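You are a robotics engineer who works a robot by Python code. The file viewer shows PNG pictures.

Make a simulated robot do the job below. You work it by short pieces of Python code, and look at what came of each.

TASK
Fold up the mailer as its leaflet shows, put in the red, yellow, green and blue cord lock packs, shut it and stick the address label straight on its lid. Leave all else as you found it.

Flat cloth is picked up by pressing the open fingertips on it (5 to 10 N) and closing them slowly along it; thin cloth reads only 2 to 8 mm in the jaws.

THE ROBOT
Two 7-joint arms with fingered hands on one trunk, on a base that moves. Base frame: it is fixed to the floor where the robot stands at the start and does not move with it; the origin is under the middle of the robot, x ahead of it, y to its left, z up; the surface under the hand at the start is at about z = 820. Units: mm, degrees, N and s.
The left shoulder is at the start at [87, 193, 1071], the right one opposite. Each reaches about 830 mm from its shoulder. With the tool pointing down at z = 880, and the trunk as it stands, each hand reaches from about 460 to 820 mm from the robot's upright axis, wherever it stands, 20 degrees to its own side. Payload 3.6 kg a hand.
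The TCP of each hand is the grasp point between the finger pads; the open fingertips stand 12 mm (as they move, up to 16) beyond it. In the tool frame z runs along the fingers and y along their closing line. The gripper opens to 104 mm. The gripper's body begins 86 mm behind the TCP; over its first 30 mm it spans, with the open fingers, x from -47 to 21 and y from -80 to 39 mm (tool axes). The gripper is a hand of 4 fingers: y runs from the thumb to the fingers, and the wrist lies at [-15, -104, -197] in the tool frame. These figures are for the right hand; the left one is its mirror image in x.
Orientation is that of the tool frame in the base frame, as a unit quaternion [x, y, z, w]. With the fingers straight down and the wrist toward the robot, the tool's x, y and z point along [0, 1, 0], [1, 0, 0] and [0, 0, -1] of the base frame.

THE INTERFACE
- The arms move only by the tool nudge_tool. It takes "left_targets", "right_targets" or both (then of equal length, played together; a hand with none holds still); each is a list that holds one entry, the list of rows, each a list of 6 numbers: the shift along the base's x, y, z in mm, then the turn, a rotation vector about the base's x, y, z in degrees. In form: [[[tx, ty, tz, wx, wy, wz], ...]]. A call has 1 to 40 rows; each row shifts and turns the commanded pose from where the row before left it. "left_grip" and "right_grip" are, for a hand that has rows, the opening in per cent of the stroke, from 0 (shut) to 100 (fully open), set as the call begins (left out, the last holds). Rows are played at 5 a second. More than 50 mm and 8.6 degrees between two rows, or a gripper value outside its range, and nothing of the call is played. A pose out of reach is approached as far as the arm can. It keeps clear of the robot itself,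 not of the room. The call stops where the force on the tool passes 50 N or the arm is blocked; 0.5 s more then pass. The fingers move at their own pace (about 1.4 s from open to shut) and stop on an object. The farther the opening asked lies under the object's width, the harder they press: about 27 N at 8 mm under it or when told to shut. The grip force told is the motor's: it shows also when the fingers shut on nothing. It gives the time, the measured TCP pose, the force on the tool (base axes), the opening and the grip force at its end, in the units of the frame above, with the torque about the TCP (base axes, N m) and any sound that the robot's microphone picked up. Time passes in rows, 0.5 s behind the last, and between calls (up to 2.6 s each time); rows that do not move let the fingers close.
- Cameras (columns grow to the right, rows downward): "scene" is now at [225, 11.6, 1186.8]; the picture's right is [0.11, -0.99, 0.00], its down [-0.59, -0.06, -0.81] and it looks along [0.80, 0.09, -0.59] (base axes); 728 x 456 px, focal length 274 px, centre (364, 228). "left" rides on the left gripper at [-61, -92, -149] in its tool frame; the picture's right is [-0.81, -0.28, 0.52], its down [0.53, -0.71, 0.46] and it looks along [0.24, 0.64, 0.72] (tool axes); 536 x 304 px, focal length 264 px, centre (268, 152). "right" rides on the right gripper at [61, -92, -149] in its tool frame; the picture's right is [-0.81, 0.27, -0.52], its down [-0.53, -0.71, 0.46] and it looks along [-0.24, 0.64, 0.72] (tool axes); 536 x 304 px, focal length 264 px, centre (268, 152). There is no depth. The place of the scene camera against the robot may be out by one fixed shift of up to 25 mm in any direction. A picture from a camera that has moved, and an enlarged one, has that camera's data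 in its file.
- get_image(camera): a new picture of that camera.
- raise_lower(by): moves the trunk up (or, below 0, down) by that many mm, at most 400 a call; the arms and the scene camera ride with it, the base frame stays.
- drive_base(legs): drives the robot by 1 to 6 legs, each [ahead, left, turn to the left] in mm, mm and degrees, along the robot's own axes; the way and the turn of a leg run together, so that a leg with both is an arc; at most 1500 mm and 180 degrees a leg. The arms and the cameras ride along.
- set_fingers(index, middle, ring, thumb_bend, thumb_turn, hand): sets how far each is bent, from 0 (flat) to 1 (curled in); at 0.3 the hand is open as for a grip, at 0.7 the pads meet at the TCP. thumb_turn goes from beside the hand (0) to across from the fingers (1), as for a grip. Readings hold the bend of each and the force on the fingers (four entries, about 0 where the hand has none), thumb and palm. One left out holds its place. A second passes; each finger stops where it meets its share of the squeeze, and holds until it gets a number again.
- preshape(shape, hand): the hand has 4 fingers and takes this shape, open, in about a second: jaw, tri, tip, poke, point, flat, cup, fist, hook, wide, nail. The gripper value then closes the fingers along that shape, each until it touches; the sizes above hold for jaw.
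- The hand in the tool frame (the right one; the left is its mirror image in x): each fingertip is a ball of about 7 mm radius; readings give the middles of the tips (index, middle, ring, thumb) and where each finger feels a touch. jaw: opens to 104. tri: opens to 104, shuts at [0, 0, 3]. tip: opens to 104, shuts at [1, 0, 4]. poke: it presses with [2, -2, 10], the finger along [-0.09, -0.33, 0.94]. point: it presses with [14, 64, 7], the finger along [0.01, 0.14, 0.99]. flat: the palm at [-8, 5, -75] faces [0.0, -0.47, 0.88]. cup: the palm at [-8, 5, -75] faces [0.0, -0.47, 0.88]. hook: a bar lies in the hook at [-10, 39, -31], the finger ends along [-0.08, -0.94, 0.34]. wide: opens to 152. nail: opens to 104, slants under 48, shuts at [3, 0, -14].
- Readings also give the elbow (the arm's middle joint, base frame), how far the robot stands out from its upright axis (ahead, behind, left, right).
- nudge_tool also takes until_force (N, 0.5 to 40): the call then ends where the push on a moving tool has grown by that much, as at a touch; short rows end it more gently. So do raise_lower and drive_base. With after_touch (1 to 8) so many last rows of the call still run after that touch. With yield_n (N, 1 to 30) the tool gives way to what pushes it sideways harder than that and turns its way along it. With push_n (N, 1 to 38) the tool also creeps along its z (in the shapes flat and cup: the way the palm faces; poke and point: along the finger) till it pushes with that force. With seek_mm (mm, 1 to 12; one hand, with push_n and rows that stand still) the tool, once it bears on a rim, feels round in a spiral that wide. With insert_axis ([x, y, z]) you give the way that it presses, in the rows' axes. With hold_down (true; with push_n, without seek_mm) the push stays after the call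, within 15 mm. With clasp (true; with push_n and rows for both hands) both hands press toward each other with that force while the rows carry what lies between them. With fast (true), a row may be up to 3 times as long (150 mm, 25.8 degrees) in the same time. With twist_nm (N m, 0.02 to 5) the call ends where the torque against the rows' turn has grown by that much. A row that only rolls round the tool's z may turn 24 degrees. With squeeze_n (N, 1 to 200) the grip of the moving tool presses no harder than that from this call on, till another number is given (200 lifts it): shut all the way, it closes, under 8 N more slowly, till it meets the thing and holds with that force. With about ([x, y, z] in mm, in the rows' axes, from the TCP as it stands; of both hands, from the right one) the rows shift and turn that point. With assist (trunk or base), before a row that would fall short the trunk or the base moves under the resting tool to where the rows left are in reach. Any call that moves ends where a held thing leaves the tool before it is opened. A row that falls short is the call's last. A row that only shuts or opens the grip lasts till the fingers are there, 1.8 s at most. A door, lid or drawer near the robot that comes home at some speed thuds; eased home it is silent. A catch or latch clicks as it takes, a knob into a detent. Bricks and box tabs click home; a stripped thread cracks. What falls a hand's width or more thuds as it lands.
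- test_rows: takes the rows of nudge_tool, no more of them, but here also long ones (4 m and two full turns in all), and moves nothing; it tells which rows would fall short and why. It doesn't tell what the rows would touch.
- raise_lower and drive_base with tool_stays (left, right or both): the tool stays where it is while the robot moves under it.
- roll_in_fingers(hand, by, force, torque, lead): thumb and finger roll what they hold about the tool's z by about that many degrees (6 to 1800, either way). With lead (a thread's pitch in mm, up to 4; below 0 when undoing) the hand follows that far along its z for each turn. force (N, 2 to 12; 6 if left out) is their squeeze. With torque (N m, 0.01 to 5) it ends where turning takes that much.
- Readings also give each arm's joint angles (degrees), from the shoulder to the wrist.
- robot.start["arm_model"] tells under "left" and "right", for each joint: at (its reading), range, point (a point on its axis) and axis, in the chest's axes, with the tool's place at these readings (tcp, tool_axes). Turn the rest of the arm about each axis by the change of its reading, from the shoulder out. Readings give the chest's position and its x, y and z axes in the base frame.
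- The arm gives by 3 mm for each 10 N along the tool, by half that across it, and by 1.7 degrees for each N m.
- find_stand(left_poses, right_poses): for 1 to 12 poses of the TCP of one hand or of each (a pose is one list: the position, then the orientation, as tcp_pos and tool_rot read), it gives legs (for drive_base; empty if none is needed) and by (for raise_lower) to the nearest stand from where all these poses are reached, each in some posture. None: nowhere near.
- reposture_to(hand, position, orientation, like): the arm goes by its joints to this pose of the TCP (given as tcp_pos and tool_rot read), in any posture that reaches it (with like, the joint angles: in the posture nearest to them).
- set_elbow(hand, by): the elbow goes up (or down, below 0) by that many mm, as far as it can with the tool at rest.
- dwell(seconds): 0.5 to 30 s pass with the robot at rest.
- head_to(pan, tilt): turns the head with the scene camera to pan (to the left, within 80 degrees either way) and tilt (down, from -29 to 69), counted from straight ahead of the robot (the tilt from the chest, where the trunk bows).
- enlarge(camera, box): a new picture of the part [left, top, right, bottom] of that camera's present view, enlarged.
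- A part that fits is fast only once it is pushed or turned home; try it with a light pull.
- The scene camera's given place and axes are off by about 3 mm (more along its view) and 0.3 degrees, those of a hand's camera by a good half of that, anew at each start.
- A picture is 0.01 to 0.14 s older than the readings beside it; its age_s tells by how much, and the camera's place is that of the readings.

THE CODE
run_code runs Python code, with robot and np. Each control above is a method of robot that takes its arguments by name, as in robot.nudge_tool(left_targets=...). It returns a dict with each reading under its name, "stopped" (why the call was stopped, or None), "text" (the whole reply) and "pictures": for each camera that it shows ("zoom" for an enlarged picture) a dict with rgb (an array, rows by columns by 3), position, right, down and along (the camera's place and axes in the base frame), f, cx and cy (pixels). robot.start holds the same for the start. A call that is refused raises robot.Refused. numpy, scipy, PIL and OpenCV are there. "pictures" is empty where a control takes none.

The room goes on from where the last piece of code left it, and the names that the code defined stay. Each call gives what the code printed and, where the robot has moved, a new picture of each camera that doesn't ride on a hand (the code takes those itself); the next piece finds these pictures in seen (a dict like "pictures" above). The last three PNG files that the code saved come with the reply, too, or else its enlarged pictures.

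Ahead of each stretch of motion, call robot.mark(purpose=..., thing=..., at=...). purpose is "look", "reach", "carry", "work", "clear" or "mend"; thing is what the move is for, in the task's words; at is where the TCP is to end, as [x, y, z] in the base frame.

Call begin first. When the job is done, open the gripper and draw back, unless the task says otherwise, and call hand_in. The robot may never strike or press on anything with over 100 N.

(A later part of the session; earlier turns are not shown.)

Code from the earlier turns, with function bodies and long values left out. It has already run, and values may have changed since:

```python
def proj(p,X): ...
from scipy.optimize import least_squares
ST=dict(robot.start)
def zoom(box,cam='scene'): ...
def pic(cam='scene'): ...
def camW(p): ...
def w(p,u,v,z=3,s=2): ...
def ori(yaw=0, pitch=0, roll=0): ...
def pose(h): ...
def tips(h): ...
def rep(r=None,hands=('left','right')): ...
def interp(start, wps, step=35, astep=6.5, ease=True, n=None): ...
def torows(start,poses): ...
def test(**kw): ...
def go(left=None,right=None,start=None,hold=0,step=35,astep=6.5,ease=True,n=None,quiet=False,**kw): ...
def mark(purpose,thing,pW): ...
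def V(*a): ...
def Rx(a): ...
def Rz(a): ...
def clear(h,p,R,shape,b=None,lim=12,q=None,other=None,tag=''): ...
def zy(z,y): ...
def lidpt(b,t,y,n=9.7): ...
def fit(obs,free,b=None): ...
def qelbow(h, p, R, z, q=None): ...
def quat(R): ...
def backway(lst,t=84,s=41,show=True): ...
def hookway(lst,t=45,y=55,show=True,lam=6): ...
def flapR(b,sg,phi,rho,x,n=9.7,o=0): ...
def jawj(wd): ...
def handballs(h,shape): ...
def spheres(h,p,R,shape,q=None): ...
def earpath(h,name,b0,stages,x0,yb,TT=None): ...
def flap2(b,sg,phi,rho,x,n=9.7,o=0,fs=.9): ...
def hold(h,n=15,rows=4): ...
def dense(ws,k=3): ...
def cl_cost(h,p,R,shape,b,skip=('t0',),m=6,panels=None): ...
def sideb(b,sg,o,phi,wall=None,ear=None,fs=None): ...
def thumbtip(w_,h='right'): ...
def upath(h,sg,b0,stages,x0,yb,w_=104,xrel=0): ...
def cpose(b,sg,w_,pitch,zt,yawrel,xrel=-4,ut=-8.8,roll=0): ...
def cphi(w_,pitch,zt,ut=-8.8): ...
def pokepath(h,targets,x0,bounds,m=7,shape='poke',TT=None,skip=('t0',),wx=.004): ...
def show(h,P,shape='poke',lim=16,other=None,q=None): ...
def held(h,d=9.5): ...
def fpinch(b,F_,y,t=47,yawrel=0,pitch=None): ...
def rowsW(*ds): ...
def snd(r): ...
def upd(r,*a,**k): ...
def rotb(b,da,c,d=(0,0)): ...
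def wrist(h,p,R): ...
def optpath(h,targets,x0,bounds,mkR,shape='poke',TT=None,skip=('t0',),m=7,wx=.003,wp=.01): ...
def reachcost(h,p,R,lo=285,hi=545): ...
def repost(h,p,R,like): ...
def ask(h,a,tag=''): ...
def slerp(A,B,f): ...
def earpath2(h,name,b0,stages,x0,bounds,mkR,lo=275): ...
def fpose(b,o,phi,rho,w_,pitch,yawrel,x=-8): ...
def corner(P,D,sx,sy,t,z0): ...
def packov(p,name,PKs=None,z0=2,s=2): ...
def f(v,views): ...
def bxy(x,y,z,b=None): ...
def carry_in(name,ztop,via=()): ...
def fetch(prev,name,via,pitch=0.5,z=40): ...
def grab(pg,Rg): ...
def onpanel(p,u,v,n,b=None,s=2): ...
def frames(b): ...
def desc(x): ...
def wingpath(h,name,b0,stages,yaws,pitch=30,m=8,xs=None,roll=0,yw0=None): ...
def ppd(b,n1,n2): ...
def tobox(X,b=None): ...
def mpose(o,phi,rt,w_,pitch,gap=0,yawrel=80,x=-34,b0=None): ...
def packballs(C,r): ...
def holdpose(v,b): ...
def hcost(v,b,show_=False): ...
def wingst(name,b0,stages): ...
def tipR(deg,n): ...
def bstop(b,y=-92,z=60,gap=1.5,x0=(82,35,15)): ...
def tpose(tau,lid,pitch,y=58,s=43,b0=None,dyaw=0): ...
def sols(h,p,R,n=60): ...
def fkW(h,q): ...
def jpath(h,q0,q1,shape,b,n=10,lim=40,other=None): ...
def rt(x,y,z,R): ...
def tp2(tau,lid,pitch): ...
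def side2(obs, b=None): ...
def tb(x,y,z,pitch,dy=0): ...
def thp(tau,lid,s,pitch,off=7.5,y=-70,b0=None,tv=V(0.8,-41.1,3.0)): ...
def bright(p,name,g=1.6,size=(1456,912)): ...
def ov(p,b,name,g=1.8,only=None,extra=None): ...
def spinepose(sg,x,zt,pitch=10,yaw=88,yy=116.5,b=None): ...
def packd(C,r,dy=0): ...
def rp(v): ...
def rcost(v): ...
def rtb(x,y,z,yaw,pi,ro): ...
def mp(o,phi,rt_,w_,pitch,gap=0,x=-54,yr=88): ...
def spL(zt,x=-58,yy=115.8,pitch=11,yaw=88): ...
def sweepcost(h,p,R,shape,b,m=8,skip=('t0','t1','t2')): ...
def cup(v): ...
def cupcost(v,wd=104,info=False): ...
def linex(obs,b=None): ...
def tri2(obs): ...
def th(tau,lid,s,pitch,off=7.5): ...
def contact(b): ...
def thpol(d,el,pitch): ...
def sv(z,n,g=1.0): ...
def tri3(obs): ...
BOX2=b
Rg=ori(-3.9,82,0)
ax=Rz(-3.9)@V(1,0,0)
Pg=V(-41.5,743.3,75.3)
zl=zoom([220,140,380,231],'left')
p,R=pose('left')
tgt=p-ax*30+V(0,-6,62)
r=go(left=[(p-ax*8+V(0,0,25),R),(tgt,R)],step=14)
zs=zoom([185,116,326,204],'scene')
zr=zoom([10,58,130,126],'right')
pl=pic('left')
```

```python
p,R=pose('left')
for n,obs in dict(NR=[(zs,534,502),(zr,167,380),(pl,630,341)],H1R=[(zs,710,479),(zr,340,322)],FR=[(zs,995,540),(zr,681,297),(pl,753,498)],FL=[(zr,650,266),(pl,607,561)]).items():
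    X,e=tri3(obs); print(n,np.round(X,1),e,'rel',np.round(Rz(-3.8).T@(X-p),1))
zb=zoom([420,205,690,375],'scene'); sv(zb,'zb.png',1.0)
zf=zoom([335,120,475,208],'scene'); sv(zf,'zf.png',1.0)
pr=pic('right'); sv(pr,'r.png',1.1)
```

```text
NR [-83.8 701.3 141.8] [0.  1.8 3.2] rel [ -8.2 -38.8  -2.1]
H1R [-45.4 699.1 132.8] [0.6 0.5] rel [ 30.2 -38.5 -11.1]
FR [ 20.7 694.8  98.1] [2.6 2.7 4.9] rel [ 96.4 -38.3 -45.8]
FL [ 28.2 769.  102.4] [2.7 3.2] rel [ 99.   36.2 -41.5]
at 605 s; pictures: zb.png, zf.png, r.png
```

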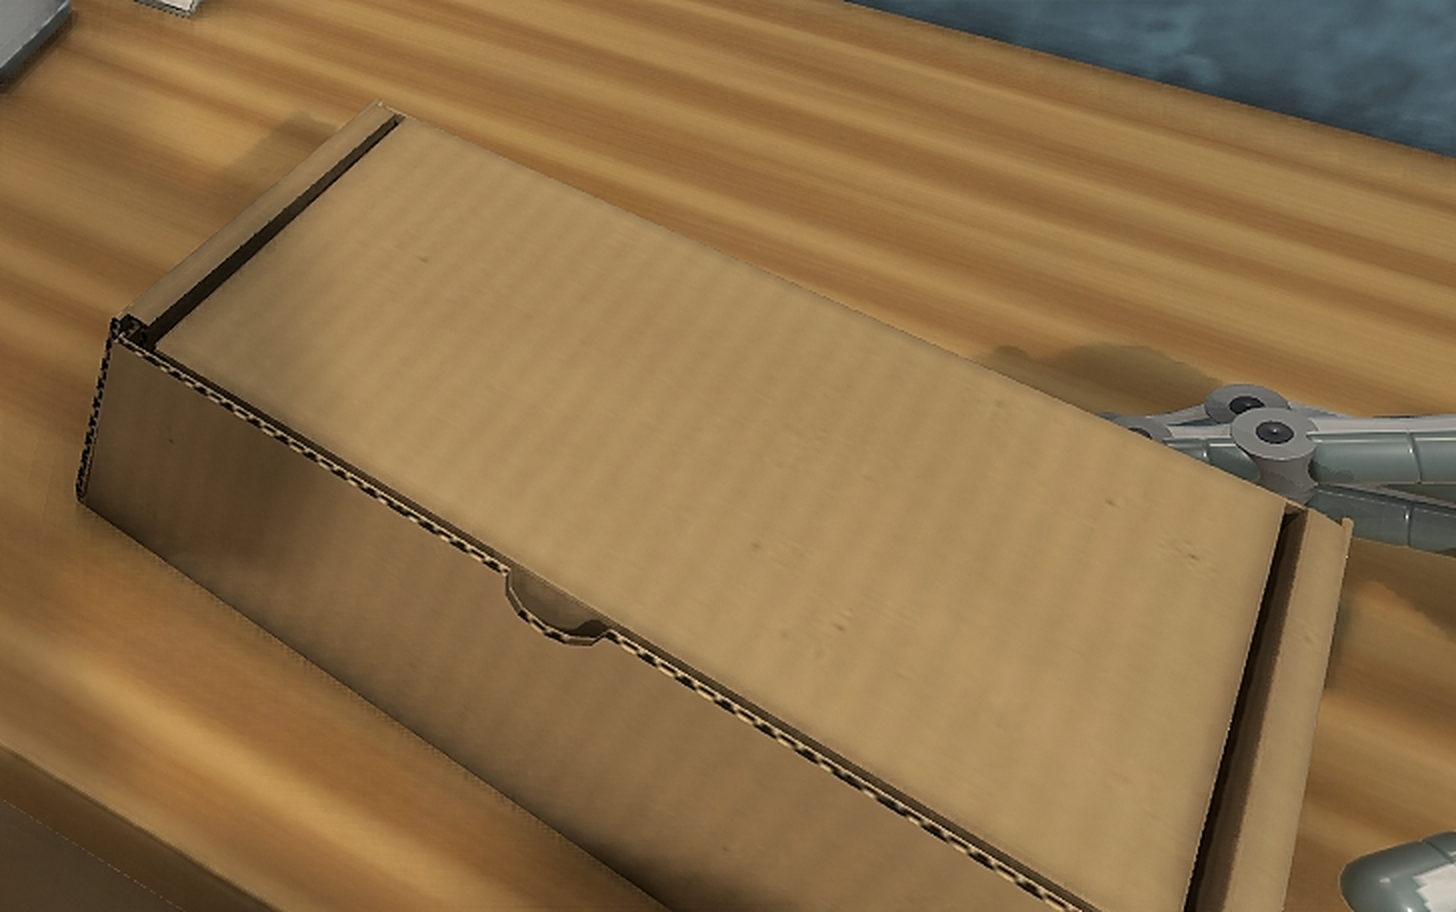

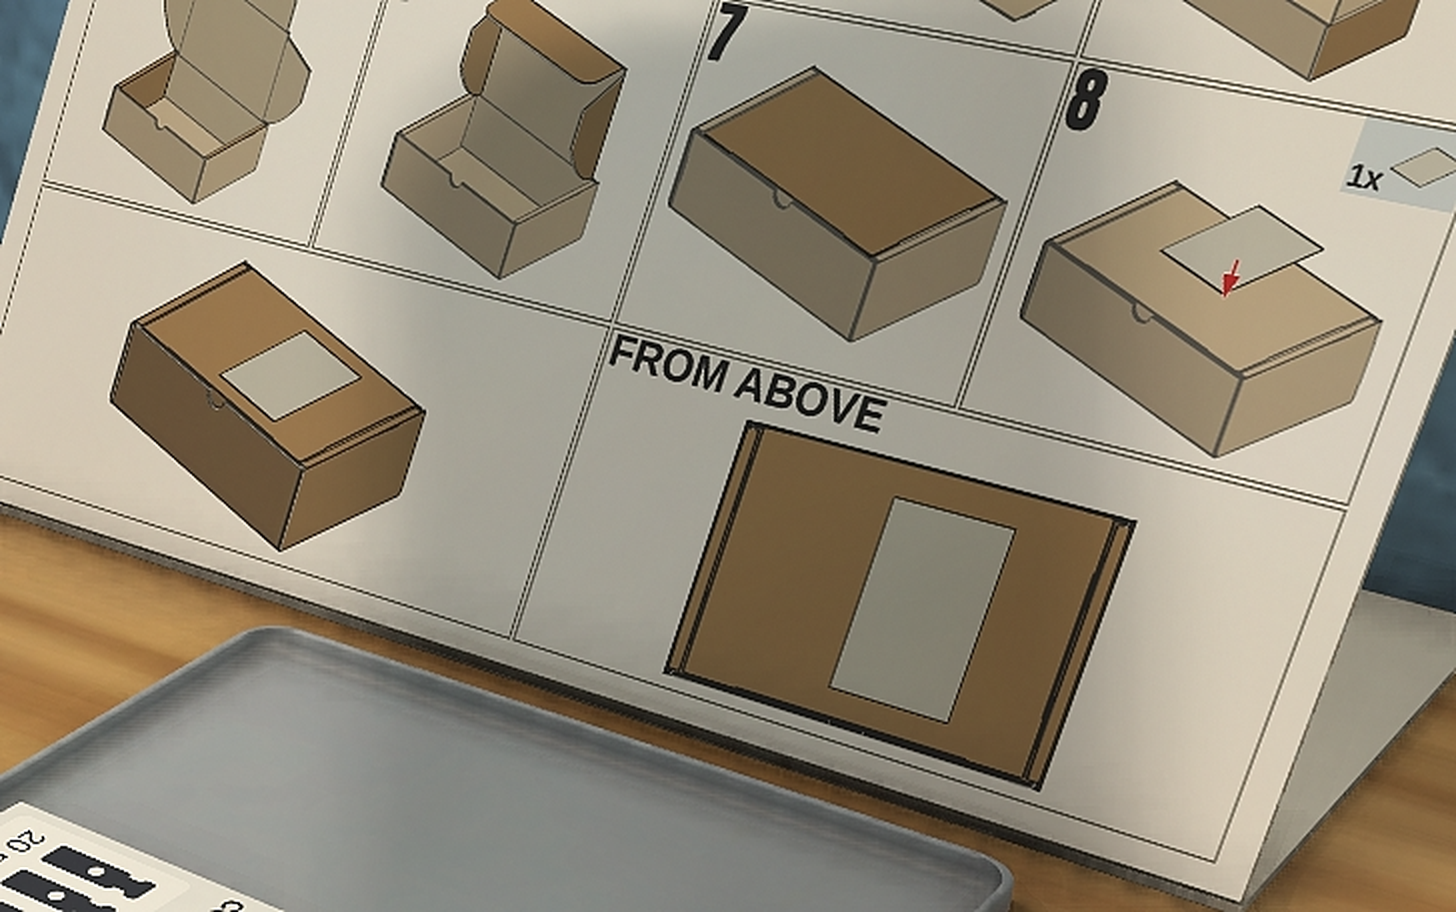

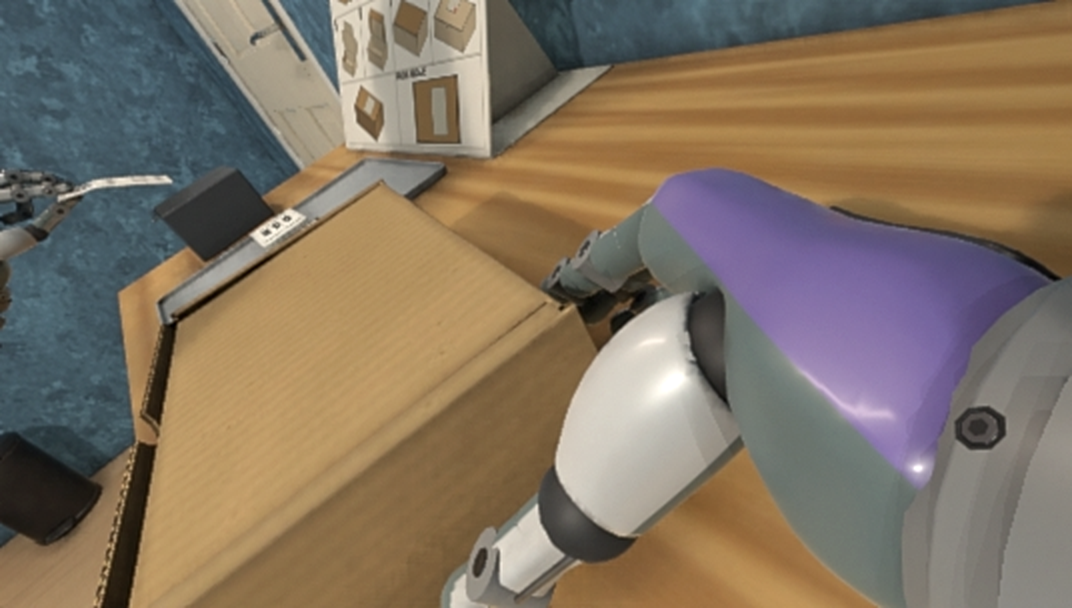

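```python
for u,v,z in [(402,116,78),(1286,500,78),(157,346,75),(379,101,78.5),(1351,520,78.5),(115,317,78.5)]: print(np.round(tobox(w(zb,u,v,z),BOX2),1))
BOX=dict(BOX2)
def tbr(x,y,z,pitch,dy=0,roll=0): return (bxy(x,y,z),ori(BOX['yaw']+dy,pitch,roll))
Lw=[(V(-80,600,155),ori(-5,82,-1)),(V(-68,380,155),ori(-9,82,-2)),tbr(-41,-19,147,82,1.0,-3.3)]
p,R=pose('right'); pb=tobox(p)
Rw=[(bxy(pb[0]+6,pb[1]-4,pb[2]+55),R),(bxy(62,-95,150),slerp(R,ori(BOX['yaw']+80,0,0),0.5)),tbr(58,-45,140,0,80)]
test(left=Lw,right=Rw)
q=None
for pp,RR in interp(pose('right'),Rw,n=10,ease=False)+[tbr(38,-19.6,88,0,80),tbr(-38,-19.6,86,0,80)]: q=clear('right',pp,RR,90,BOX,lim=25,q=q)
q=None
for pp,RR in interp(pose('left'),Lw,n=8,ease=False)+[tbr(-47,-19,106,80,1,-3.3)]: q=clear('left',pp,RR,1,BOX,lim=25,q=q)
r=robot.test_rows(right_targets=[torows(pose('right'),Rw+[tbr(38,-19.6,88,0,80),tbr(-38,-19.6,86,0,80)])]); print(r['text'])
```

```text
[ 71.8 112.   78. ]
[  74.2 -109.9   78. ]
[-77.3 109.4  75. ]
[ 73.7 121.1  78.5]
[  76.8 -121.2   78.5]
[-79.5 122.2  78.5]
every row is in reach
left fingertips at the last pose, as now bent (base frame): [[361.0, -464.0, 969.0], [368.0, -448.0, 970.0], [311.0, -405.0, 970.0], [362.0, -456.0, 959.0]]
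right fingertips at the last pose, as now bent (base frame): [[467.0, -470.0, 958.0], [482.0, -478.0, 958.0], [496.0, -487.0, 960.0], [405.0, -568.0, 959.0]]
 r p [-16, 6, 88] q [93, 50, -51, 76, 127, -62, 0]  t1/B:11 t0/B:13 t0/lid:13 t1/lid:14 t3/oR:15 t3/sR:17 t2/B:19 f1/B:23 t3/eBR:23 t2/lid:24 t3/iR:24
 r p [-13, 8, 108] q [97, 49, -52, 75, 124, -66, -1]  t1/B:24 t1/lid:24 t2/B:25
 r p [-11, 12, 120] q [102, 48, -53, 74, 120, -69, -3]  
 r p [-8, 16, 131] q [106, 46, -54, 73, 117, -72, -6]  
 r p [-5, 20, 143] q [110, 44, -56, 73, 114, -75, -9]  
 r p [-3, 26, 149] q [113, 42, -57, 73, 110, -77, -12]  
 r p [-1, 38, 147] q [115, 40, -59, 74, 107, -77, -15]  
 r p [2, 49, 145] q [116, 38, -60, 76, 103, -77, -17]  
 r p [4, 60, 142] q [118, 37, -62, 77, 99, -77, -20]  
 r p [6, 72, 140] q [119, 35, -64, 79, 95, -77, -22]  
 r p [-7, 101, 88] q [114, 35, -67, 85, 91, -71, -18]  t1/lid:-1 t0/lid:-1 t3/lid:0 t2/lid:2 t2/B:5 t1/B:13 f1/lid:17 f0/lid:17 f2/lid:20 th/lid:21 f2/B:23 f1/B:24
 r p [-80, 122, 86] q [113, 41, -68, 106, 87, -69, -3]  t1/lid:-2 t0/lid:-1 t3/lid:0 t2/lid:2 f1/lid:16 f0/lid:17 f2/lid:20 th/lid:21 t3/tuck:21 t3/F:24
 l p [-77, 663, 150] q [20, 40, 36, 98, -12, 27, 65]  
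 l p [-79, 586, 155] q [18, 34, 32, 113, -14, 16, 62]  
 l p [-75, 509, 155] q [19, 29, 24, 123, -18, 8, 58]  
 l p [-71, 431, 155] q [22, 23, 13, 130, -22, 0, 53]  
 l p [-69, 354, 154] q [25, 16, 1, 133, -28, -5, 48]  
 l p [-74, 277, 152] q [27, 7, -10, 134, -35, -8, 42]  
 l p [-78, 200, 149] q [27, -4, -20, 130, -42, -6, 36]  
 l p [-82, 123, 147] q [25, -17, -26, 123, -50, -1, 31]  
 l p [-88, 125, 106] q [19, -19, -23, 120, -50, 7, 30]  th/F:2 th/lid:3 th/tuck:5 t3/lid:10 t3/tuck:17 t3/F:18
every row is in reach
right fingertips at the last pose, as now bent (base frame): [[390.0, -406.0, 904.0], [406.0, -415.0, 904.0], [419.0, -424.0, 906.0], [329.0, -505.0, 906.0]]
at 608 s; pictures: scene
```

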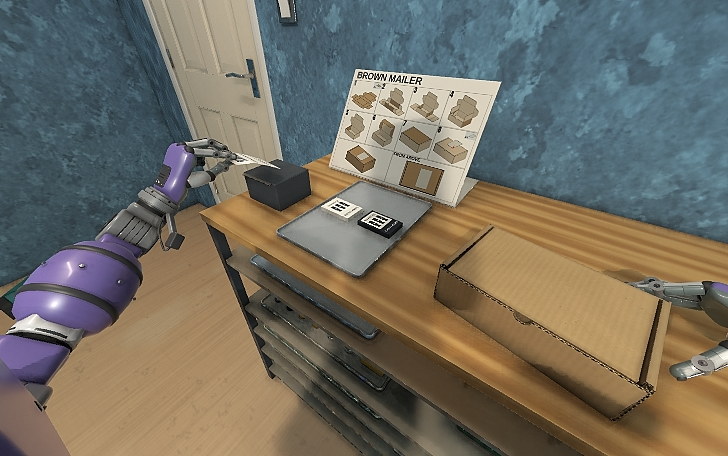

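```python
Rw[-1]=tbr(60,-50,152,0,80); Rw[1]=(bxy(62,-100,152),Rw[1][1])
mark('carry','address label',Lw[-1][0])
r=go(left=Lw,right=Rw,step=30,hold=1); print(ST['left_fingertips'])
r=upd(robot.head_to(pan=-4,tilt=42))
ps=pic('scene'); pl=pic('left'); pr=pic('right')
bright(ps,'s.png',1.1); sv(pl,'l.png',1.1); sv(pr,'r.png',1.1)
```

```text
t 613.6 stopped: None {'left_touch': [[-9.1, -2.3, 3.5], [8.2, -1.0, 2.9], None, [-1.0, -1.8, 3.3]], "left joints allow a turn about the tool's z of": [250.0, -70.0], "right joints allow a turn about the tool's z of": [170.0, -50.0]}
  left p [-81.1 122.1 145.3] ypr [-14.5  81.9  -3. ] F [-0.5 -0.2 -0.5] w 0.0 ff [5.2, 4.6, 0.0, 0.1, 9.1, 0.0] q [46, 12, -48, 123, -80, -39, 80]
     tips [[-79.4, 111.9, 149.1], [-75.0, 129.6, 148.7], [-137.8, 163.0, 149.3], [-78.4, 121.3, 138.0]]
  right p [  4.6  65.3 150.2] ypr [64.1  0.2  0.2] F [ 0.1 -0.2 -0.3] w 95.5 ff [0.1, 0.1, 0.0, 0.1, 0.1, 0.0] q [120, 35, -63, 78, 96, -79, -22]
     tips [[24.9, 118.4, 147.7], [40.9, 113.2, 147.8], [55.6, 106.3, 148.9], [-21.0, 12.5, 149.0]]
[[-9.6, 3.9, 3.7], [8.6, 4.4, 3.4], [25.1, -3.9, -65.2], [0.3, -6.8, 3.8]]
at 616 s; pictures: scene, s.png, l.png, r.png
```

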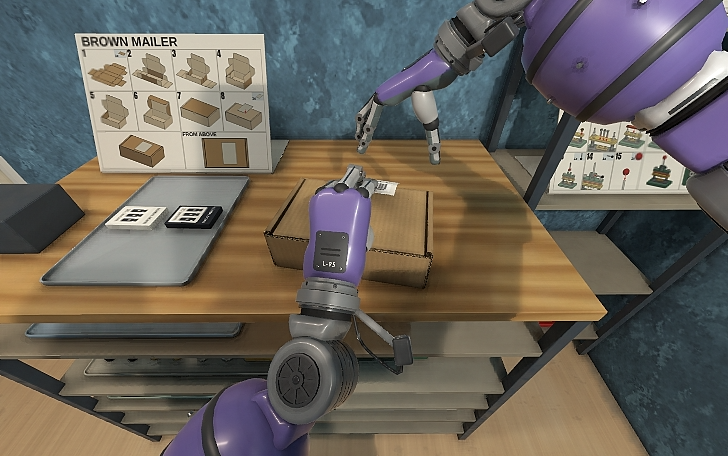

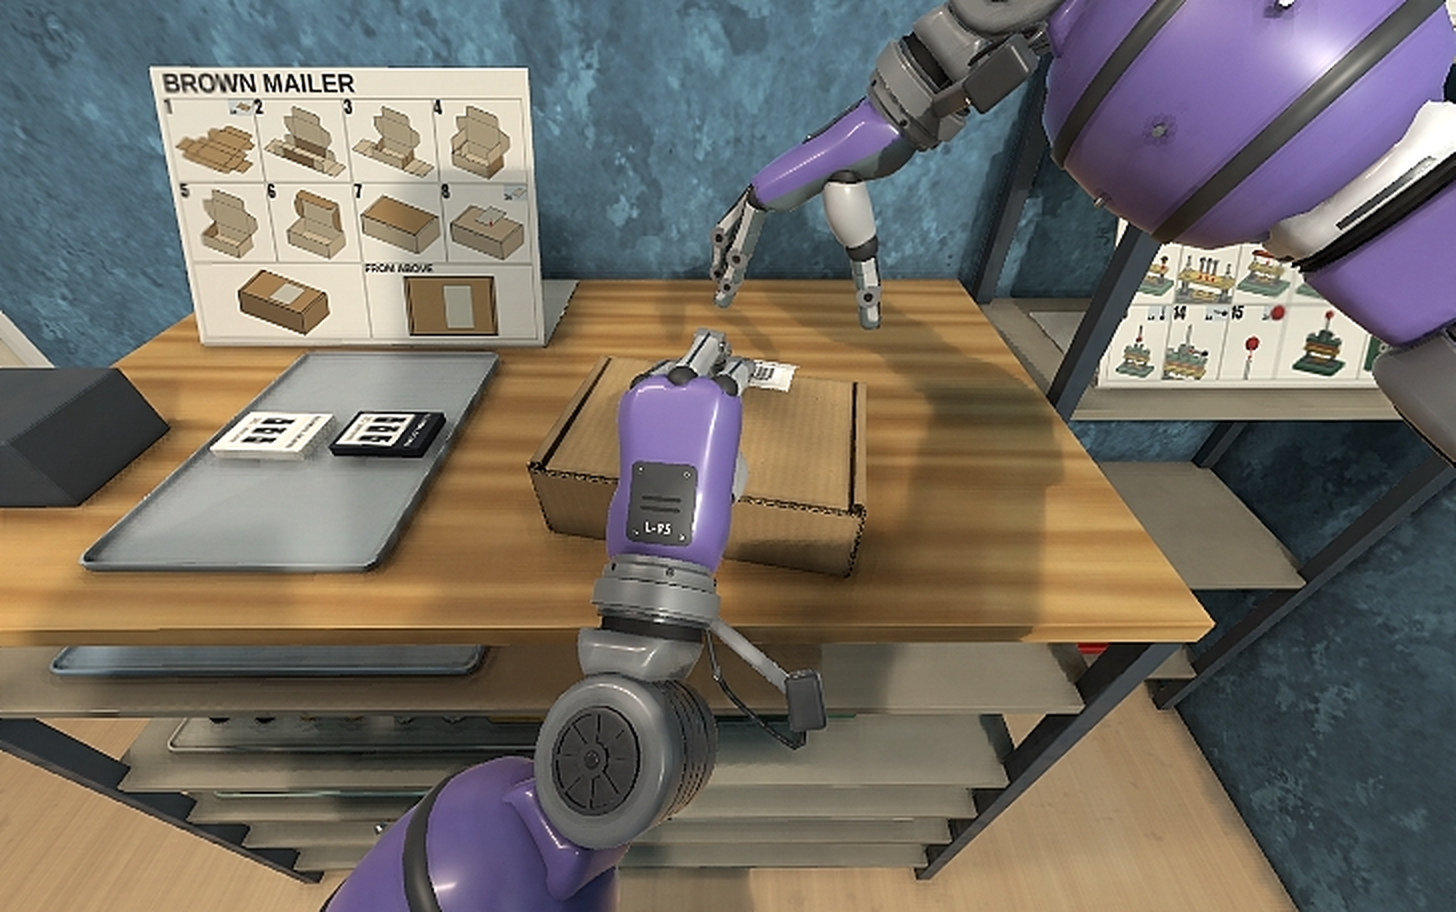

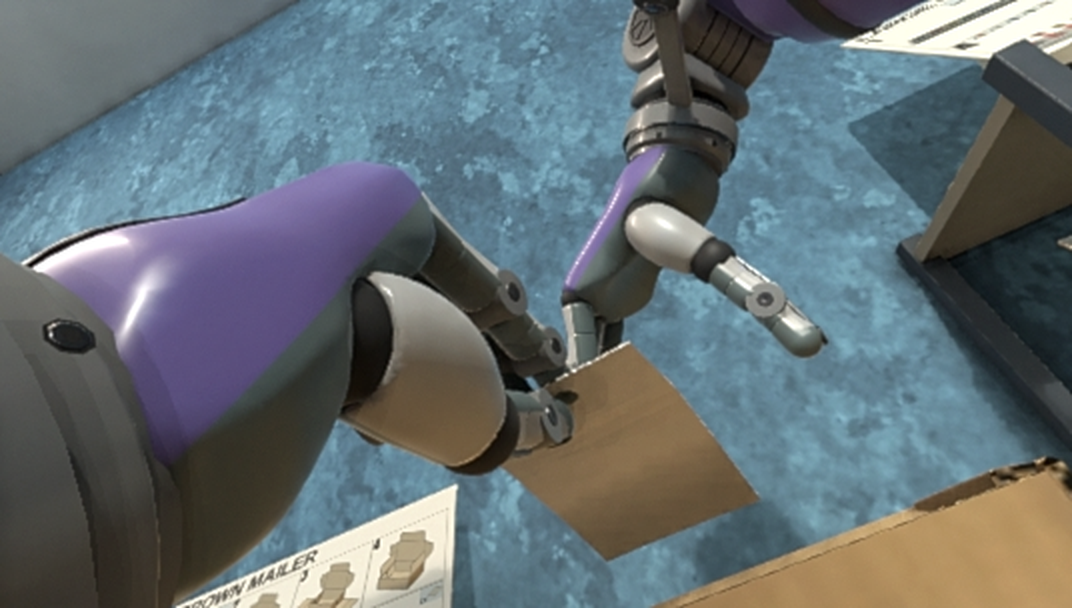

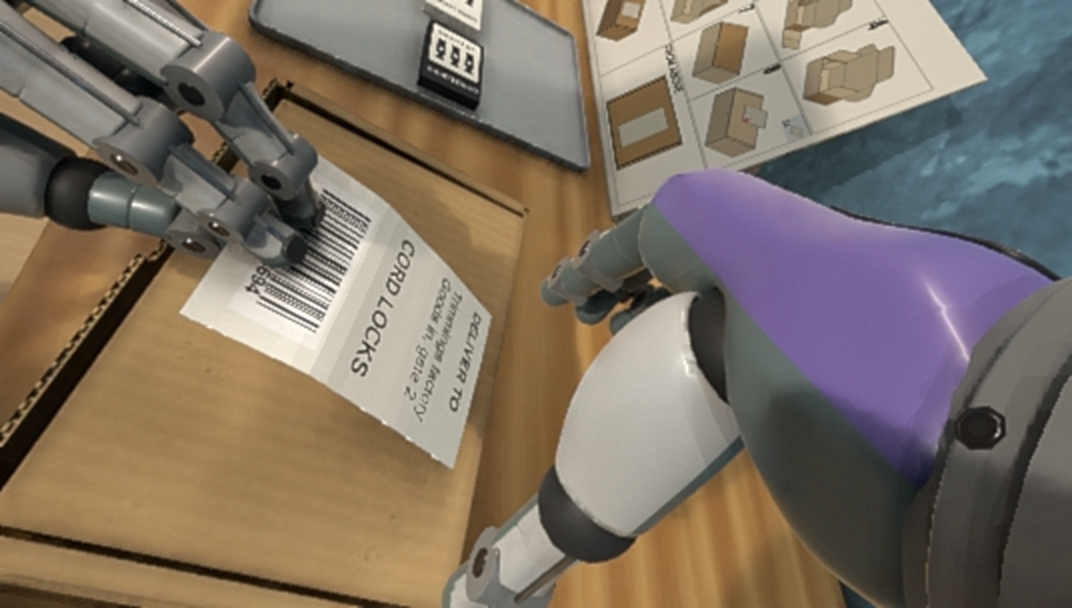

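```python
zb=zoom([255,160,455,285],'scene'); sv(zb,'zb.png',1.0)
zr=zoom([70,65,270,240],'right'); sv(zr,'zr.png',1.1)
zl=zoom([230,155,420,290],'left'); sv(zl,'zl.png',1.1)
```

```text
at 619 s; pictures: zb.png, zr.png, zl.png
```

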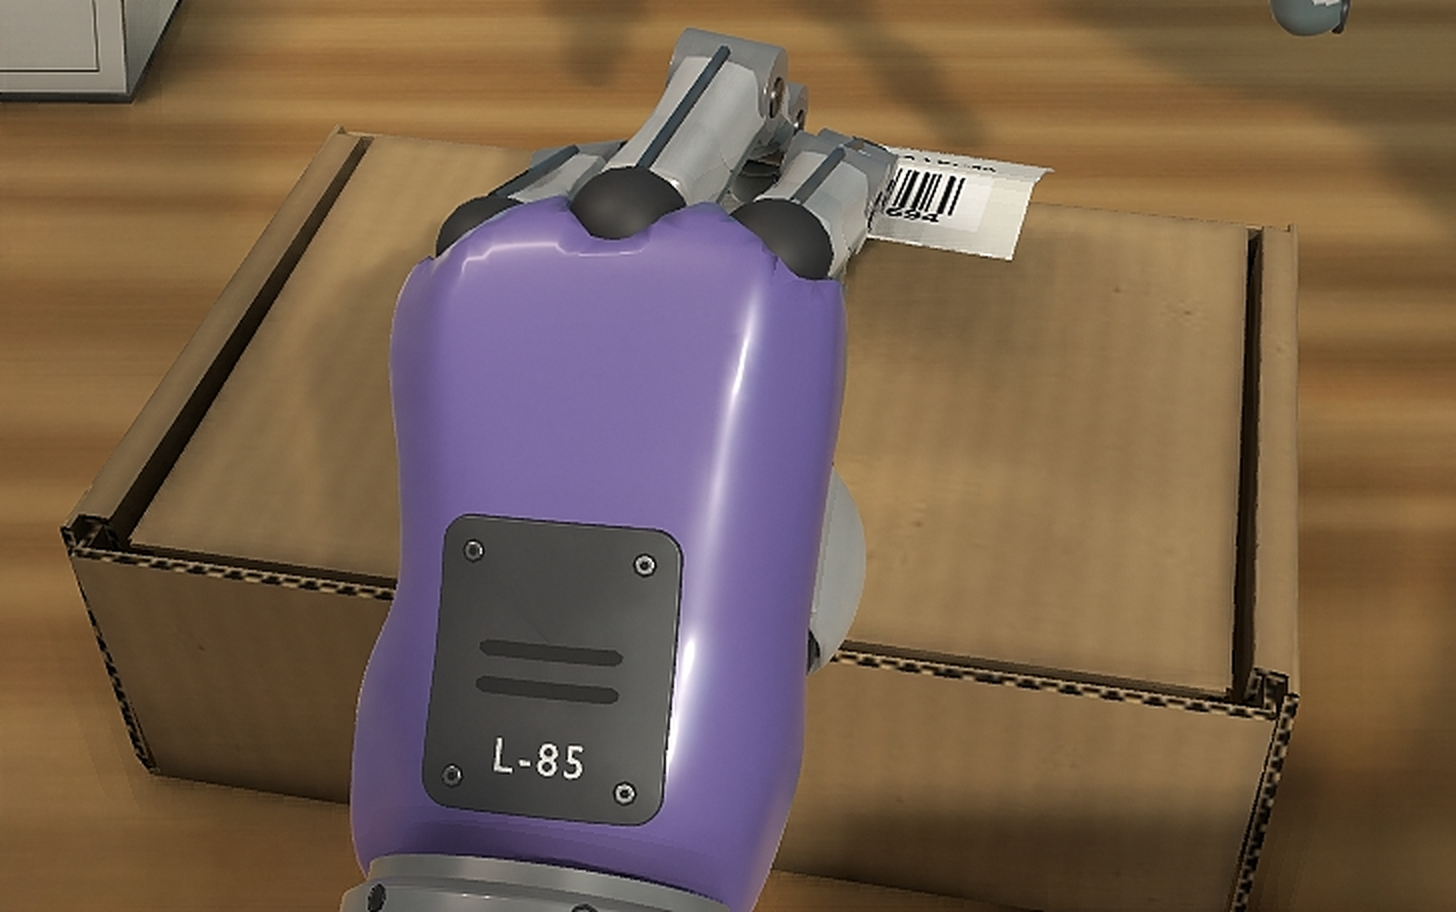

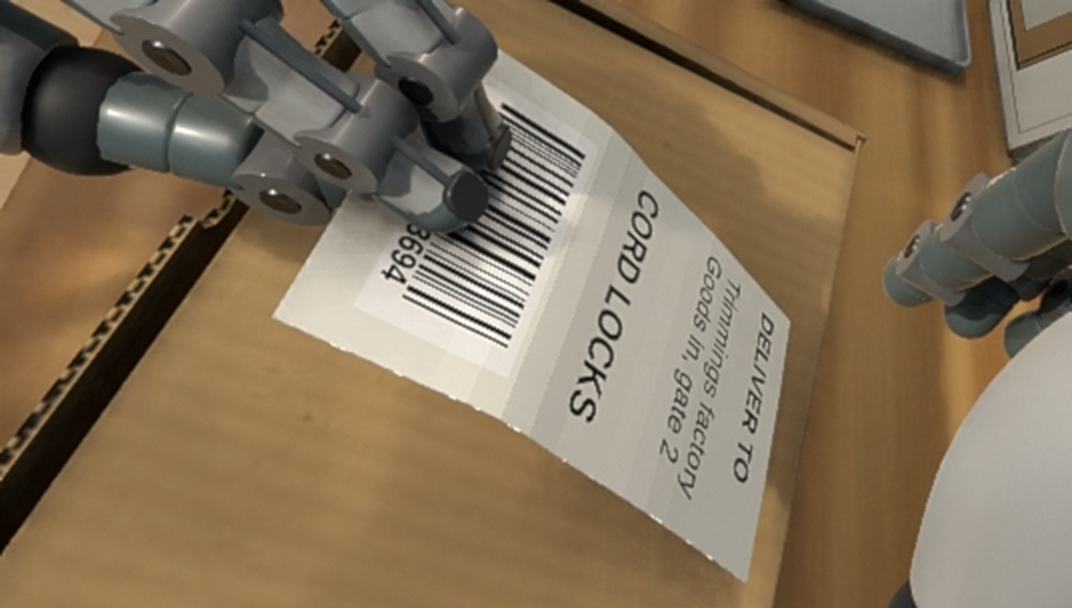

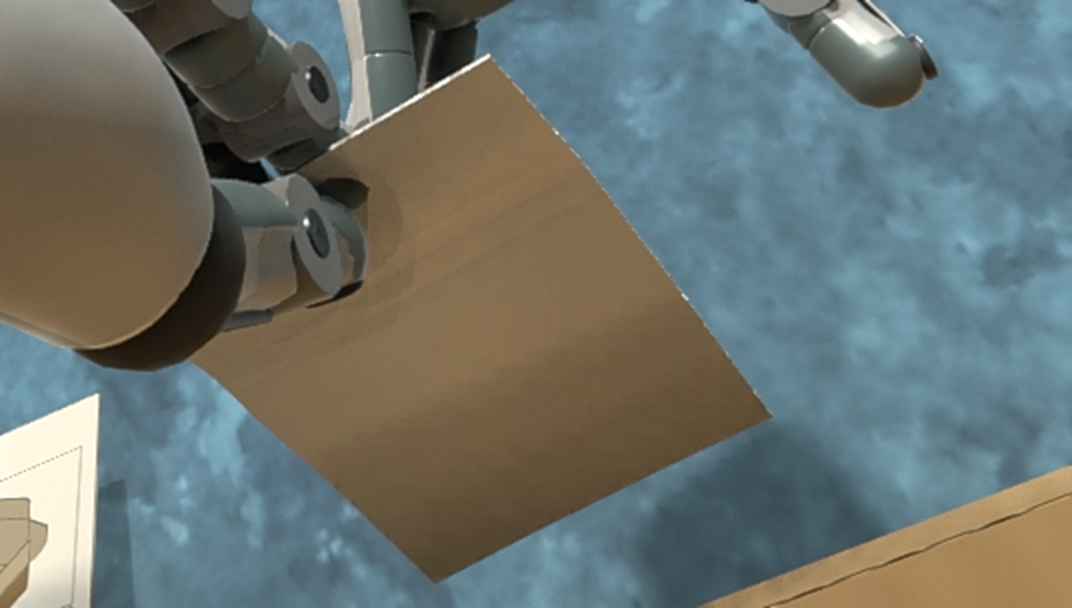

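```python
C4=np.array([w(zb,372,138,78),w(zb,1249,227,78),w(zb,131,543,75.5),w(zb,1231,692,75.5)])
print(np.round([tobox(x) for x in C4],1).tolist())
print('BL tri',[np.round(x,1) for x in (lambda X,e:(tobox(X),e))(*tri3([(zb,372,138),(zr,855,152)]))])
for u,v,z in [(340,128,79),(1294,226,79),(63,527,79),(1297,695,79)]: print('outer',np.round(tobox(w(zb,u,v,z)),1))
print('R cam lid edges: back',[np.round(tobox(w(zr,u,v,78)),1).tolist() for u,v in((855,152),(775,600))],'front',[np.round(tobox(w(zr,u,v,75.5)),1).tolist() for u,v in((245,211),(2,550))],'right',[np.round(tobox(w(pr,u,v,z)),1).tolist() for u,v,z in((5,526,75.5),(400,603,77.5))])
LB={}
for n,obs in dict(NR=[(zb,1012,260),(zr,274,317),(zl,489,55)],FR=[(zb,1054,170),(zr,745,581),(zl,772,416)],FL=[(zr,790,322),(zl,436,582)],FR2=[(zr,745,581),(zl,772,416)],NR2=[(zr,274,317),(zl,489,55)],NR3=[(zb,1012,260),(zr,274,317)],FR3=[(zb,1054,170),(zr,745,581)]).items():
    X,e=tri3(obs); LB[n]=X; print(n,np.round(tobox(X),1),e)
print(np.round(tobox(pose('left')[0]),1))
```

```text
[[71.7, 112.7, 78.0], [73.0, -109.0, 78.0], [-78.9, 110.1, 75.5], [-78.5, -109.0, 75.5]]
BL tri [array([ 73. , 113.4,  77.4]), array([0.4, 0.4])]
outer [ 73.2 121.7  79. ]
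outer [  74.  -119.5   79. ]
outer [-80.4 123.2  79. ]
outer [ -80.3 -120.6   79. ]
R cam lid edges: back [[73.0, 113.4, 78.0], [75.2, -52.7, 78.0]] front [[-76.5, -1.5, 75.5], [-76.3, -85.8, 75.5]] right [[-69.9, -108.7, 75.5], [54.0, -107.5, 77.5]]
NR [-47.  -58.4 147.8] [2.4 1.6 2.3]
FR [ 54.4 -59.4 103.4] [3.7 2.  2.5]
FL [54.5 16.9 99.8] [1.4 1.2]
FR2 [ 56.  -58.5 104.4] [1.4 1.2]
NR2 [-45.9 -58.4 149.9] [1.1 1.2]
NR3 [-46.3 -58.3 145.4] [1.4 1.1]
FR3 [ 57.2 -59.8  99.6] [2.1 1.9]
[-39.6 -19.1 145.5]
at 619 s; pictures: none, as the robot has not moved
```

```python
def labpt(v,s,y):
    # v: x,y,z (near edge middle, box frame), yaw, roll, a1,a2,a3 (down angles); s along label, y left
    R0=Rz(v[3])@Rx(v[4]); X=V(0,y,0); L=38.1
    for i in range(3):
        l=np.clip(s-i*L,0,L); X=X+l*V(np.cos(np.radians(v[5+i])),0,-np.sin(np.radians(v[5+i])))
    X=V(*v[:3])+R0@X; return bxy(*X)
def labfit(obs,lines=(),v0=None,off=None):
    Cs=[camW(o[0]) for o in obs]; Cl=[camW(o[0]) for o in lines]
    def f(v):
        out=[]
        for o,c in zip(obs,Cs):
            X=labpt(v,o[3],o[4]); out+=list((proj(c,X)-[o[1]/2,o[2]/2])*np.linalg.norm(X-c['position'])/c['f']*(o[5] if len(o)>5 else 1))
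        for o,c in zip(lines,Cl):
            A,B=labpt(v,*o[3]),labpt(v,*o[4]); a,b_=proj(c,A),proj(c,B); d=(b_-a)/np.linalg.norm(b_-a); e=np.array([o[1]/2,o[2]/2])-a
            out.append((d[0]*e[1]-d[1]*e[0])*np.linalg.norm(A-c['position'])/c['f'])
        out.append((v[7]-v[6]-2)*0.1)
        return np.array(out)
    s=least_squares(f,v0 if v0 is not None else [-47,-20,147,0,0,12,27,29]); v=s.x
    print('near mid',np.round(v[:3],1),'yaw %.1f roll %.1f'%(v[3],v[4]),'angles',np.round(v[5:],1),'far',[np.round(tobox(labpt(v,114.3,y)),1).tolist() for y in(-38.1,38.1)],'res',np.round(np.abs(s.fun).max(),1)); return v
oR=[(zr,274,317,0,-38.1),(zr,745,581,114.3,-38.1),(zr,790,322,114.3,38.1),(zr,509,422,38.1,-38.1,.4),(zr,613,129,38.1,38.1,.4)]
lR=[(zr,346,197,(0,-38.1),(0,38.1)),(zr,505,52,(0,38.1),(38.1,38.1)),(zr,402,374,(0,-38.1),(38.1,-38.1))]
oL=[(zl,489,55,0,-38.1),(zl,772,416,114.3,-38.1),(zl,436,582,114.3,38.1),(zl,580,160,38.1,-38.1,.3),(zl,205,368,38.1,38.1,.3)]
lL=[(zl,330,149,(0,-38.1),(0,38.1))]
oS=[(zb,1012,260,0,-38.1),(zb,1054,170,114.3,-38.1),(zb,1034,181,38.1,-38.1,.5)]
lS=[(zb,870,237,(0,-38.1),(0,38.1))]
labfit(oR,lR); labfit(oL,lL); labfit(oR+oL,lR+lL); labfit(oR+oS,lR+lS); vv=labfit(oR+oL+oS,lR+lL+lS)
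```

```text
near mid [-46.1 -21.9 149.8] yaw 1.4 roll -2.7 angles [13.6 30.7 32.5] far [[56.8, -59.7, 102.7], [54.9, 16.4, 99.1]] res 0.6
near mid [-45.4 -19.  149.3] yaw 1.4 roll -3.2 angles [10.3 30.7 32.6] far [[57.9, -57.3, 104.7], [56.1, 18.8, 100.4]] res 0.4
near mid [-46.9 -20.8 148.4] yaw 1.5 roll -3.0 angles [10.9 29.  33.3] far [[56.7, -58.7, 103.9], [54.8, 17.4, 99.9]] res 1.8
near mid [-46.4 -20.3 145.7] yaw -0.0 roll -1.3 angles [10.7 30.3 32.1] far [[56.2, -59.6, 100.1], [56.2, 16.6, 98.3]] res 2.1
near mid [-47.5 -20.5 147.1] yaw 0.5 roll -2.0 angles [10.3 26.1 35.7] far [[55.5, -59.2, 102.7], [54.8, 16.9, 100.1]] res 3.0
at 619 s; pictures: none, as the robot has not moved
```

```python
Lp=tbr(-40.3,-16.3,127,81.9,0.1,0)
Rp=tbr(36,-22,135,0,82)
mark('carry','address label',Lp[0])
r=go(left=[Lp],right=[Rp],right_grip=33,n=6,hold=2); print(ST['left_fingertips']); print(np.round(tobox(pose('left')[0]),1))
zb=zoom([255,160,455,285],'scene'); sv(zb,'zb.png',1.0)
pr=pic('right'); sv(pr,'r.png',1.1)
zl=zoom([230,155,420,290],'left'); sv(zl,'zl.png',1.1)
```

```text
t 621.0 stopped: None {'left_mean force': [-0.28, 0.13, -0.32], 'left_touch': [[-8.0, -1.2, 3.3], [7.9, -0.4, 3.2], None, [-1.2, -1.1, 3.1]], 'right_mean force': [0.01, -0.27, -0.09], "left joints allow a turn about the tool's z of": [230.0, -70.0], "right joints allow a turn about the tool's z of": [180.0, -60.0]}
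  left p [-81.8 127.3 127. ] ypr [-15.7  81.8  -0.4] F [1.5 0.3 1.3] w 0.0 ff [4.5, 4.2, 0.0, 0.1, 8.3, 0.0] q [45, 15, -48, 122, -83, -37, 83]
     tips [[-78.8, 118.5, 129.8], [-76.5, 133.9, 130.6], [-137.7, 169.1, 132.2], [-79.1, 126.3, 121.0]]
  right p [ -8.2 100.2 137.2] ypr [66.4 -0.2 -0.2] F [-0.  -0.5 -0.8] w 36.1 ff [0.0, 0.0, 0.0, 0.1, 0.1, 0.1] q [119, 33, -64, 82, 94, -77, -20]
     tips [[-4.7, 124.2, 132.4], [11.6, 117.4, 134.4], [27.0, 111.9, 136.5], [-18.1, 77.4, 133.6]]
[[-7.7, 3.5, 4.8], [7.8, 4.1, 2.8], [25.1, -3.9, -65.2], [-0.1, -5.5, 3.7]]
[-41.5 -14.8 127. ]
at 621 s; pictures: scene, zb.png, r.png, zl.png
```

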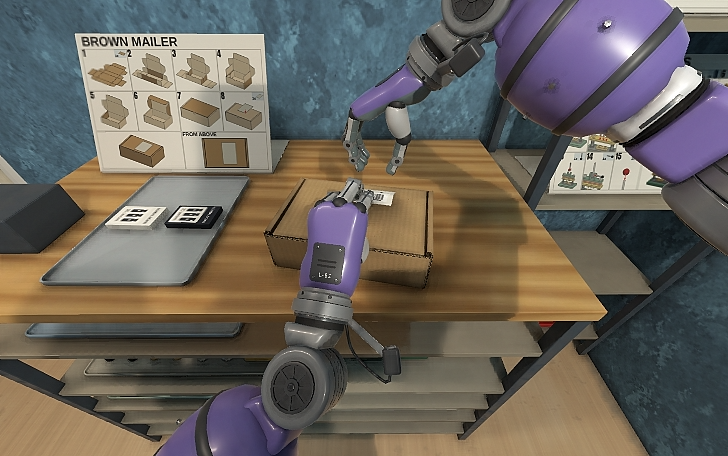

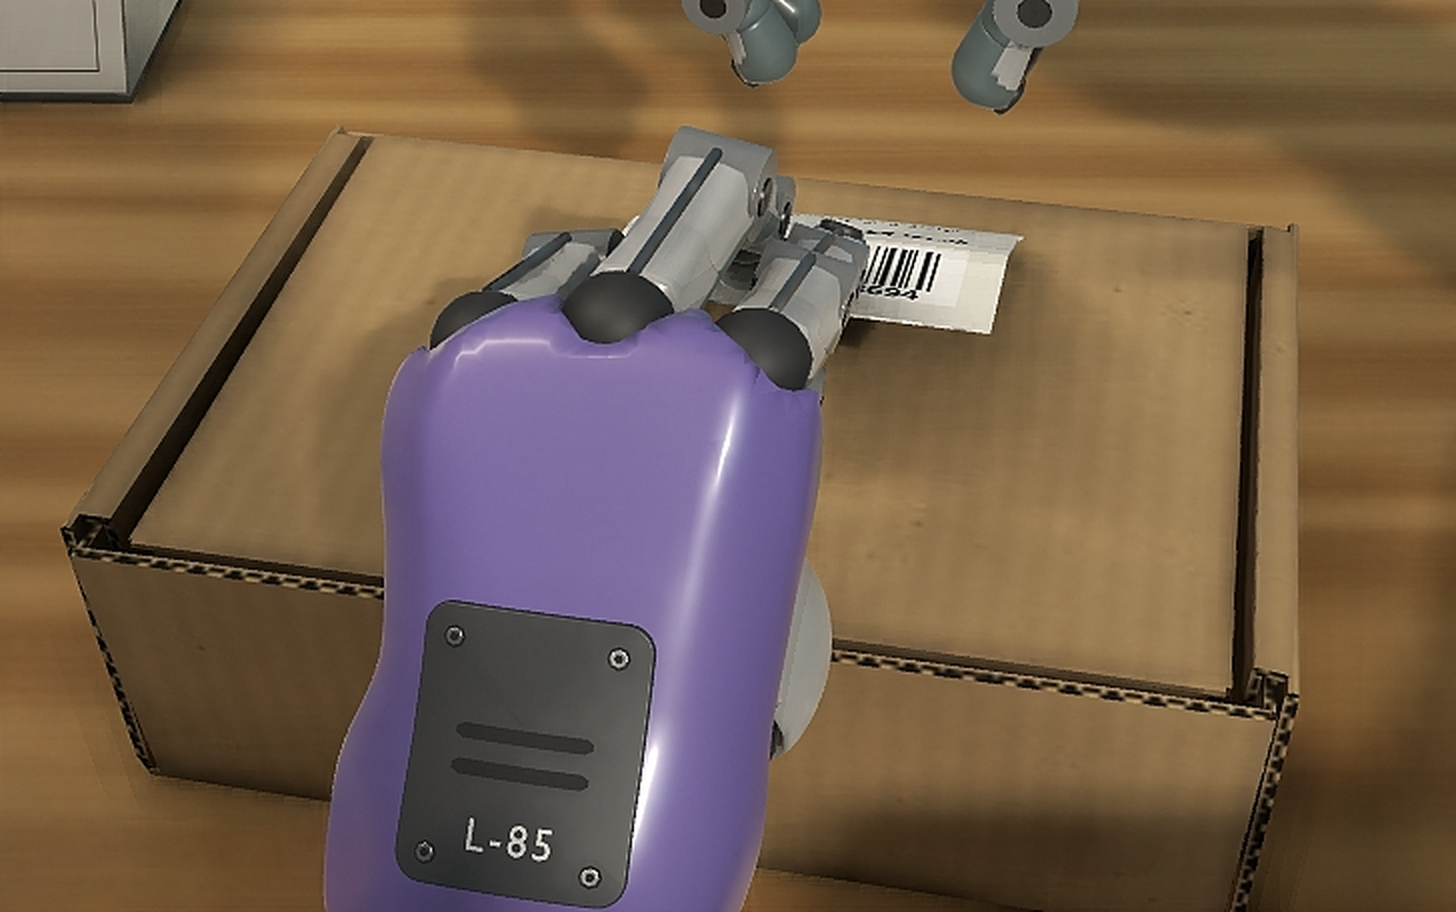

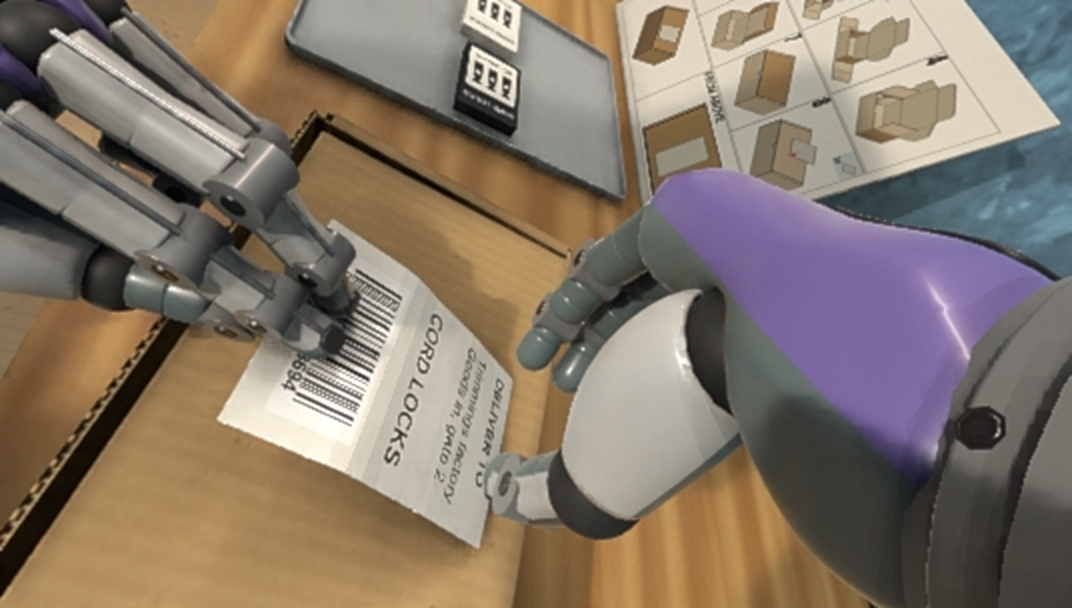

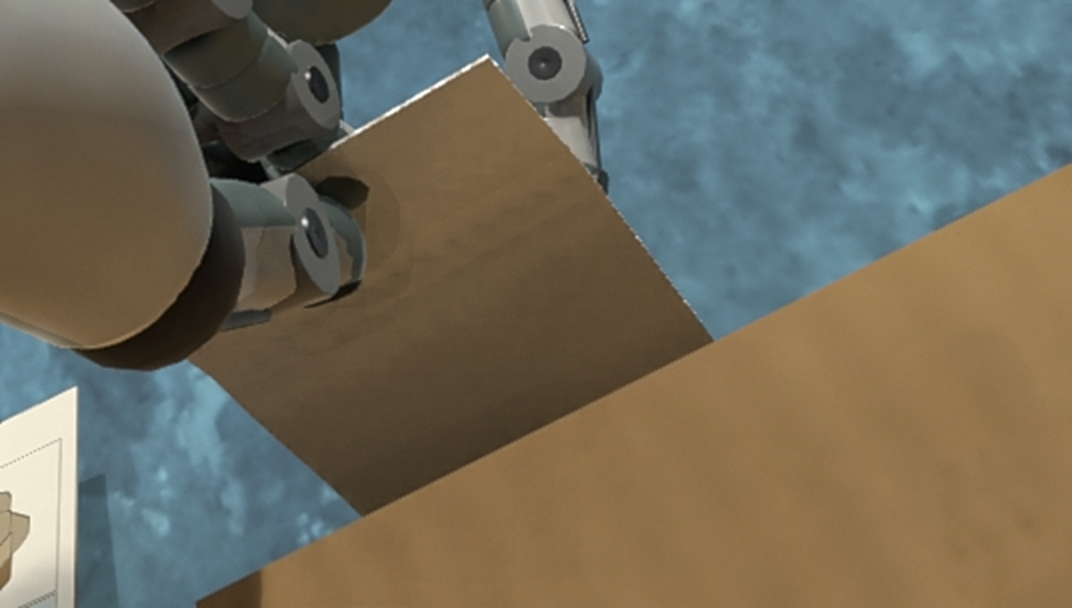

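```python
oR=[(pr,218,419,0,-38.1),(pr,479,548,114.3,-38.1),(pr,512,378,114.3,38.1),(pr,351,473,38.1,-38.1,.4),(pr,413,271,38.1,38.1,.4),(pr,333,219,0,38.1)]
oS=[(zb,990,335,0,-38.1),(zb,1023,238,114.3,-38.1),(zb,1008,255,38.1,-38.1,.5)]
lS=[(zb,852,317,(0,-38.1),(0,38.1))]
v0=[-48,-16,128,0,0,12,29,31]
labfit(oR,(),v0); labfit(oR+oS,lS,v0)
print('R cam lid edges: back',[np.round(tobox(w(pr,u,v,78)),1).tolist() for u,v in((565,262),(513,605))],'front',[np.round(tobox(w(pr,u,v,75.5)),1).tolist() for u,v in((322,131),(2,594))],'left',[np.round(tobox(w(pr,u,v,z)),1).tolist() for u,v,z in((326,128,75.5),(565,260,78))])
```

```text
near mid [-46.7 -17.4 131. ] yaw 0.8 roll -0.6 angles [13.1 31.2 33.3] far [[55.3, -54.6, 82.0], [54.3, 21.6, 81.3]] res 1.1
near mid [-46.9 -17.4 129. ] yaw 0.2 roll 0.5 angles [12.1 30.8 32.9] far [[55.3, -54.7, 80.5], [54.9, 21.5, 81.1]] res 1.3
R cam lid edges: back [[73.2, 111.7, 78.0], [76.7, -69.9, 78.0]] front [[-75.3, 111.3, 75.5], [-74.8, -99.7, 75.5]] left [[-74.6, 114.6, 75.5], [72.9, 113.2, 78.0]]
at 621 s; pictures: none, as the robot has not moved
```

```python
Lw=[tbr(-41.2,-15.3,122,81.8,0.0,0),tbr(-43.5,-15.3,111,78,0.0,0)]
Rp=tbr(34,-18,108,0,82)
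for P in Lw: clear('left',*P,1,BOX,lim=15)
clear('left',*Lw[-1],14,BOX,lim=15)
mark('carry','address label',Lw[-1][0])
r=go(left=Lw,right=[Rp],n=7,hold=1); print(np.round(tobox(pose('left')[0]),1),[np.round(tobox(t),1).tolist() for t in tips('right')])
zb=zoom([255,160,455,285],'scene'); sv(zb,'zb.png',1.0)
pr=pic('right'); sv(pr,'r.png',1.1)
```

```text
l p [-82, 127, 122] q [45, 15, -48, 121, -85, -37, 85]  th/F:14
 l p [-84, 127, 111] q [44, 15, -48, 123, -78, -37, 79]  th/F:7 th/lid:9 th/tuck:11
 l p [-84, 127, 111] q [44, 15, -48, 123, -78, -37, 79]  th/F:3 th/lid:4 th/tuck:6 t3/lid:9
t 622.8 stopped: None {'left_touch': [[-9.3, -1.5, 4.3], [10.3, -1.3, 3.1], None, [-1.2, -0.7, 3.7]], "left joints allow a turn about the tool's z of": [230.0, -70.0], "right joints allow a turn about the tool's z of": [180.0, -70.0]}
  left p [-84.5 125.6 111.3] ypr [-15.5  77.8   0. ] F [0.3 0.1 0. ] w 0.0 ff [4.8, 4.1, 0.1, 0.0, 8.6, 0.0] q [44, 15, -48, 123, -78, -37, 78]
     tips [[-81.6, 115.1, 113.9], [-77.9, 133.2, 114.9], [-140.0, 167.0, 121.2], [-83.1, 125.2, 105.7]]
  right p [ -8.6 104.2 107.7] ypr [66.4 -0.2 -0.2] F [ 0.2 -0.9 -1.5] w 36.0 ff [0.0, 0.0, 0.0, 0.1, 0.1, 0.1] q [116, 33, -65, 84, 92, -74, -19]
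     tips [[-5.2, 128.3, 102.9], [11.9, 122.3, 104.9], [26.6, 116.0, 107.0], [-18.5, 81.5, 104.1]]
[-43.6 -17.1 111.3] [[32.1, 6.7, 102.9], [50.1, 5.5, 104.9], [65.9, 3.4, 107.0], [31.7, -42.0, 104.1]]
at 623 s; pictures: scene, zb.png, r.png
```

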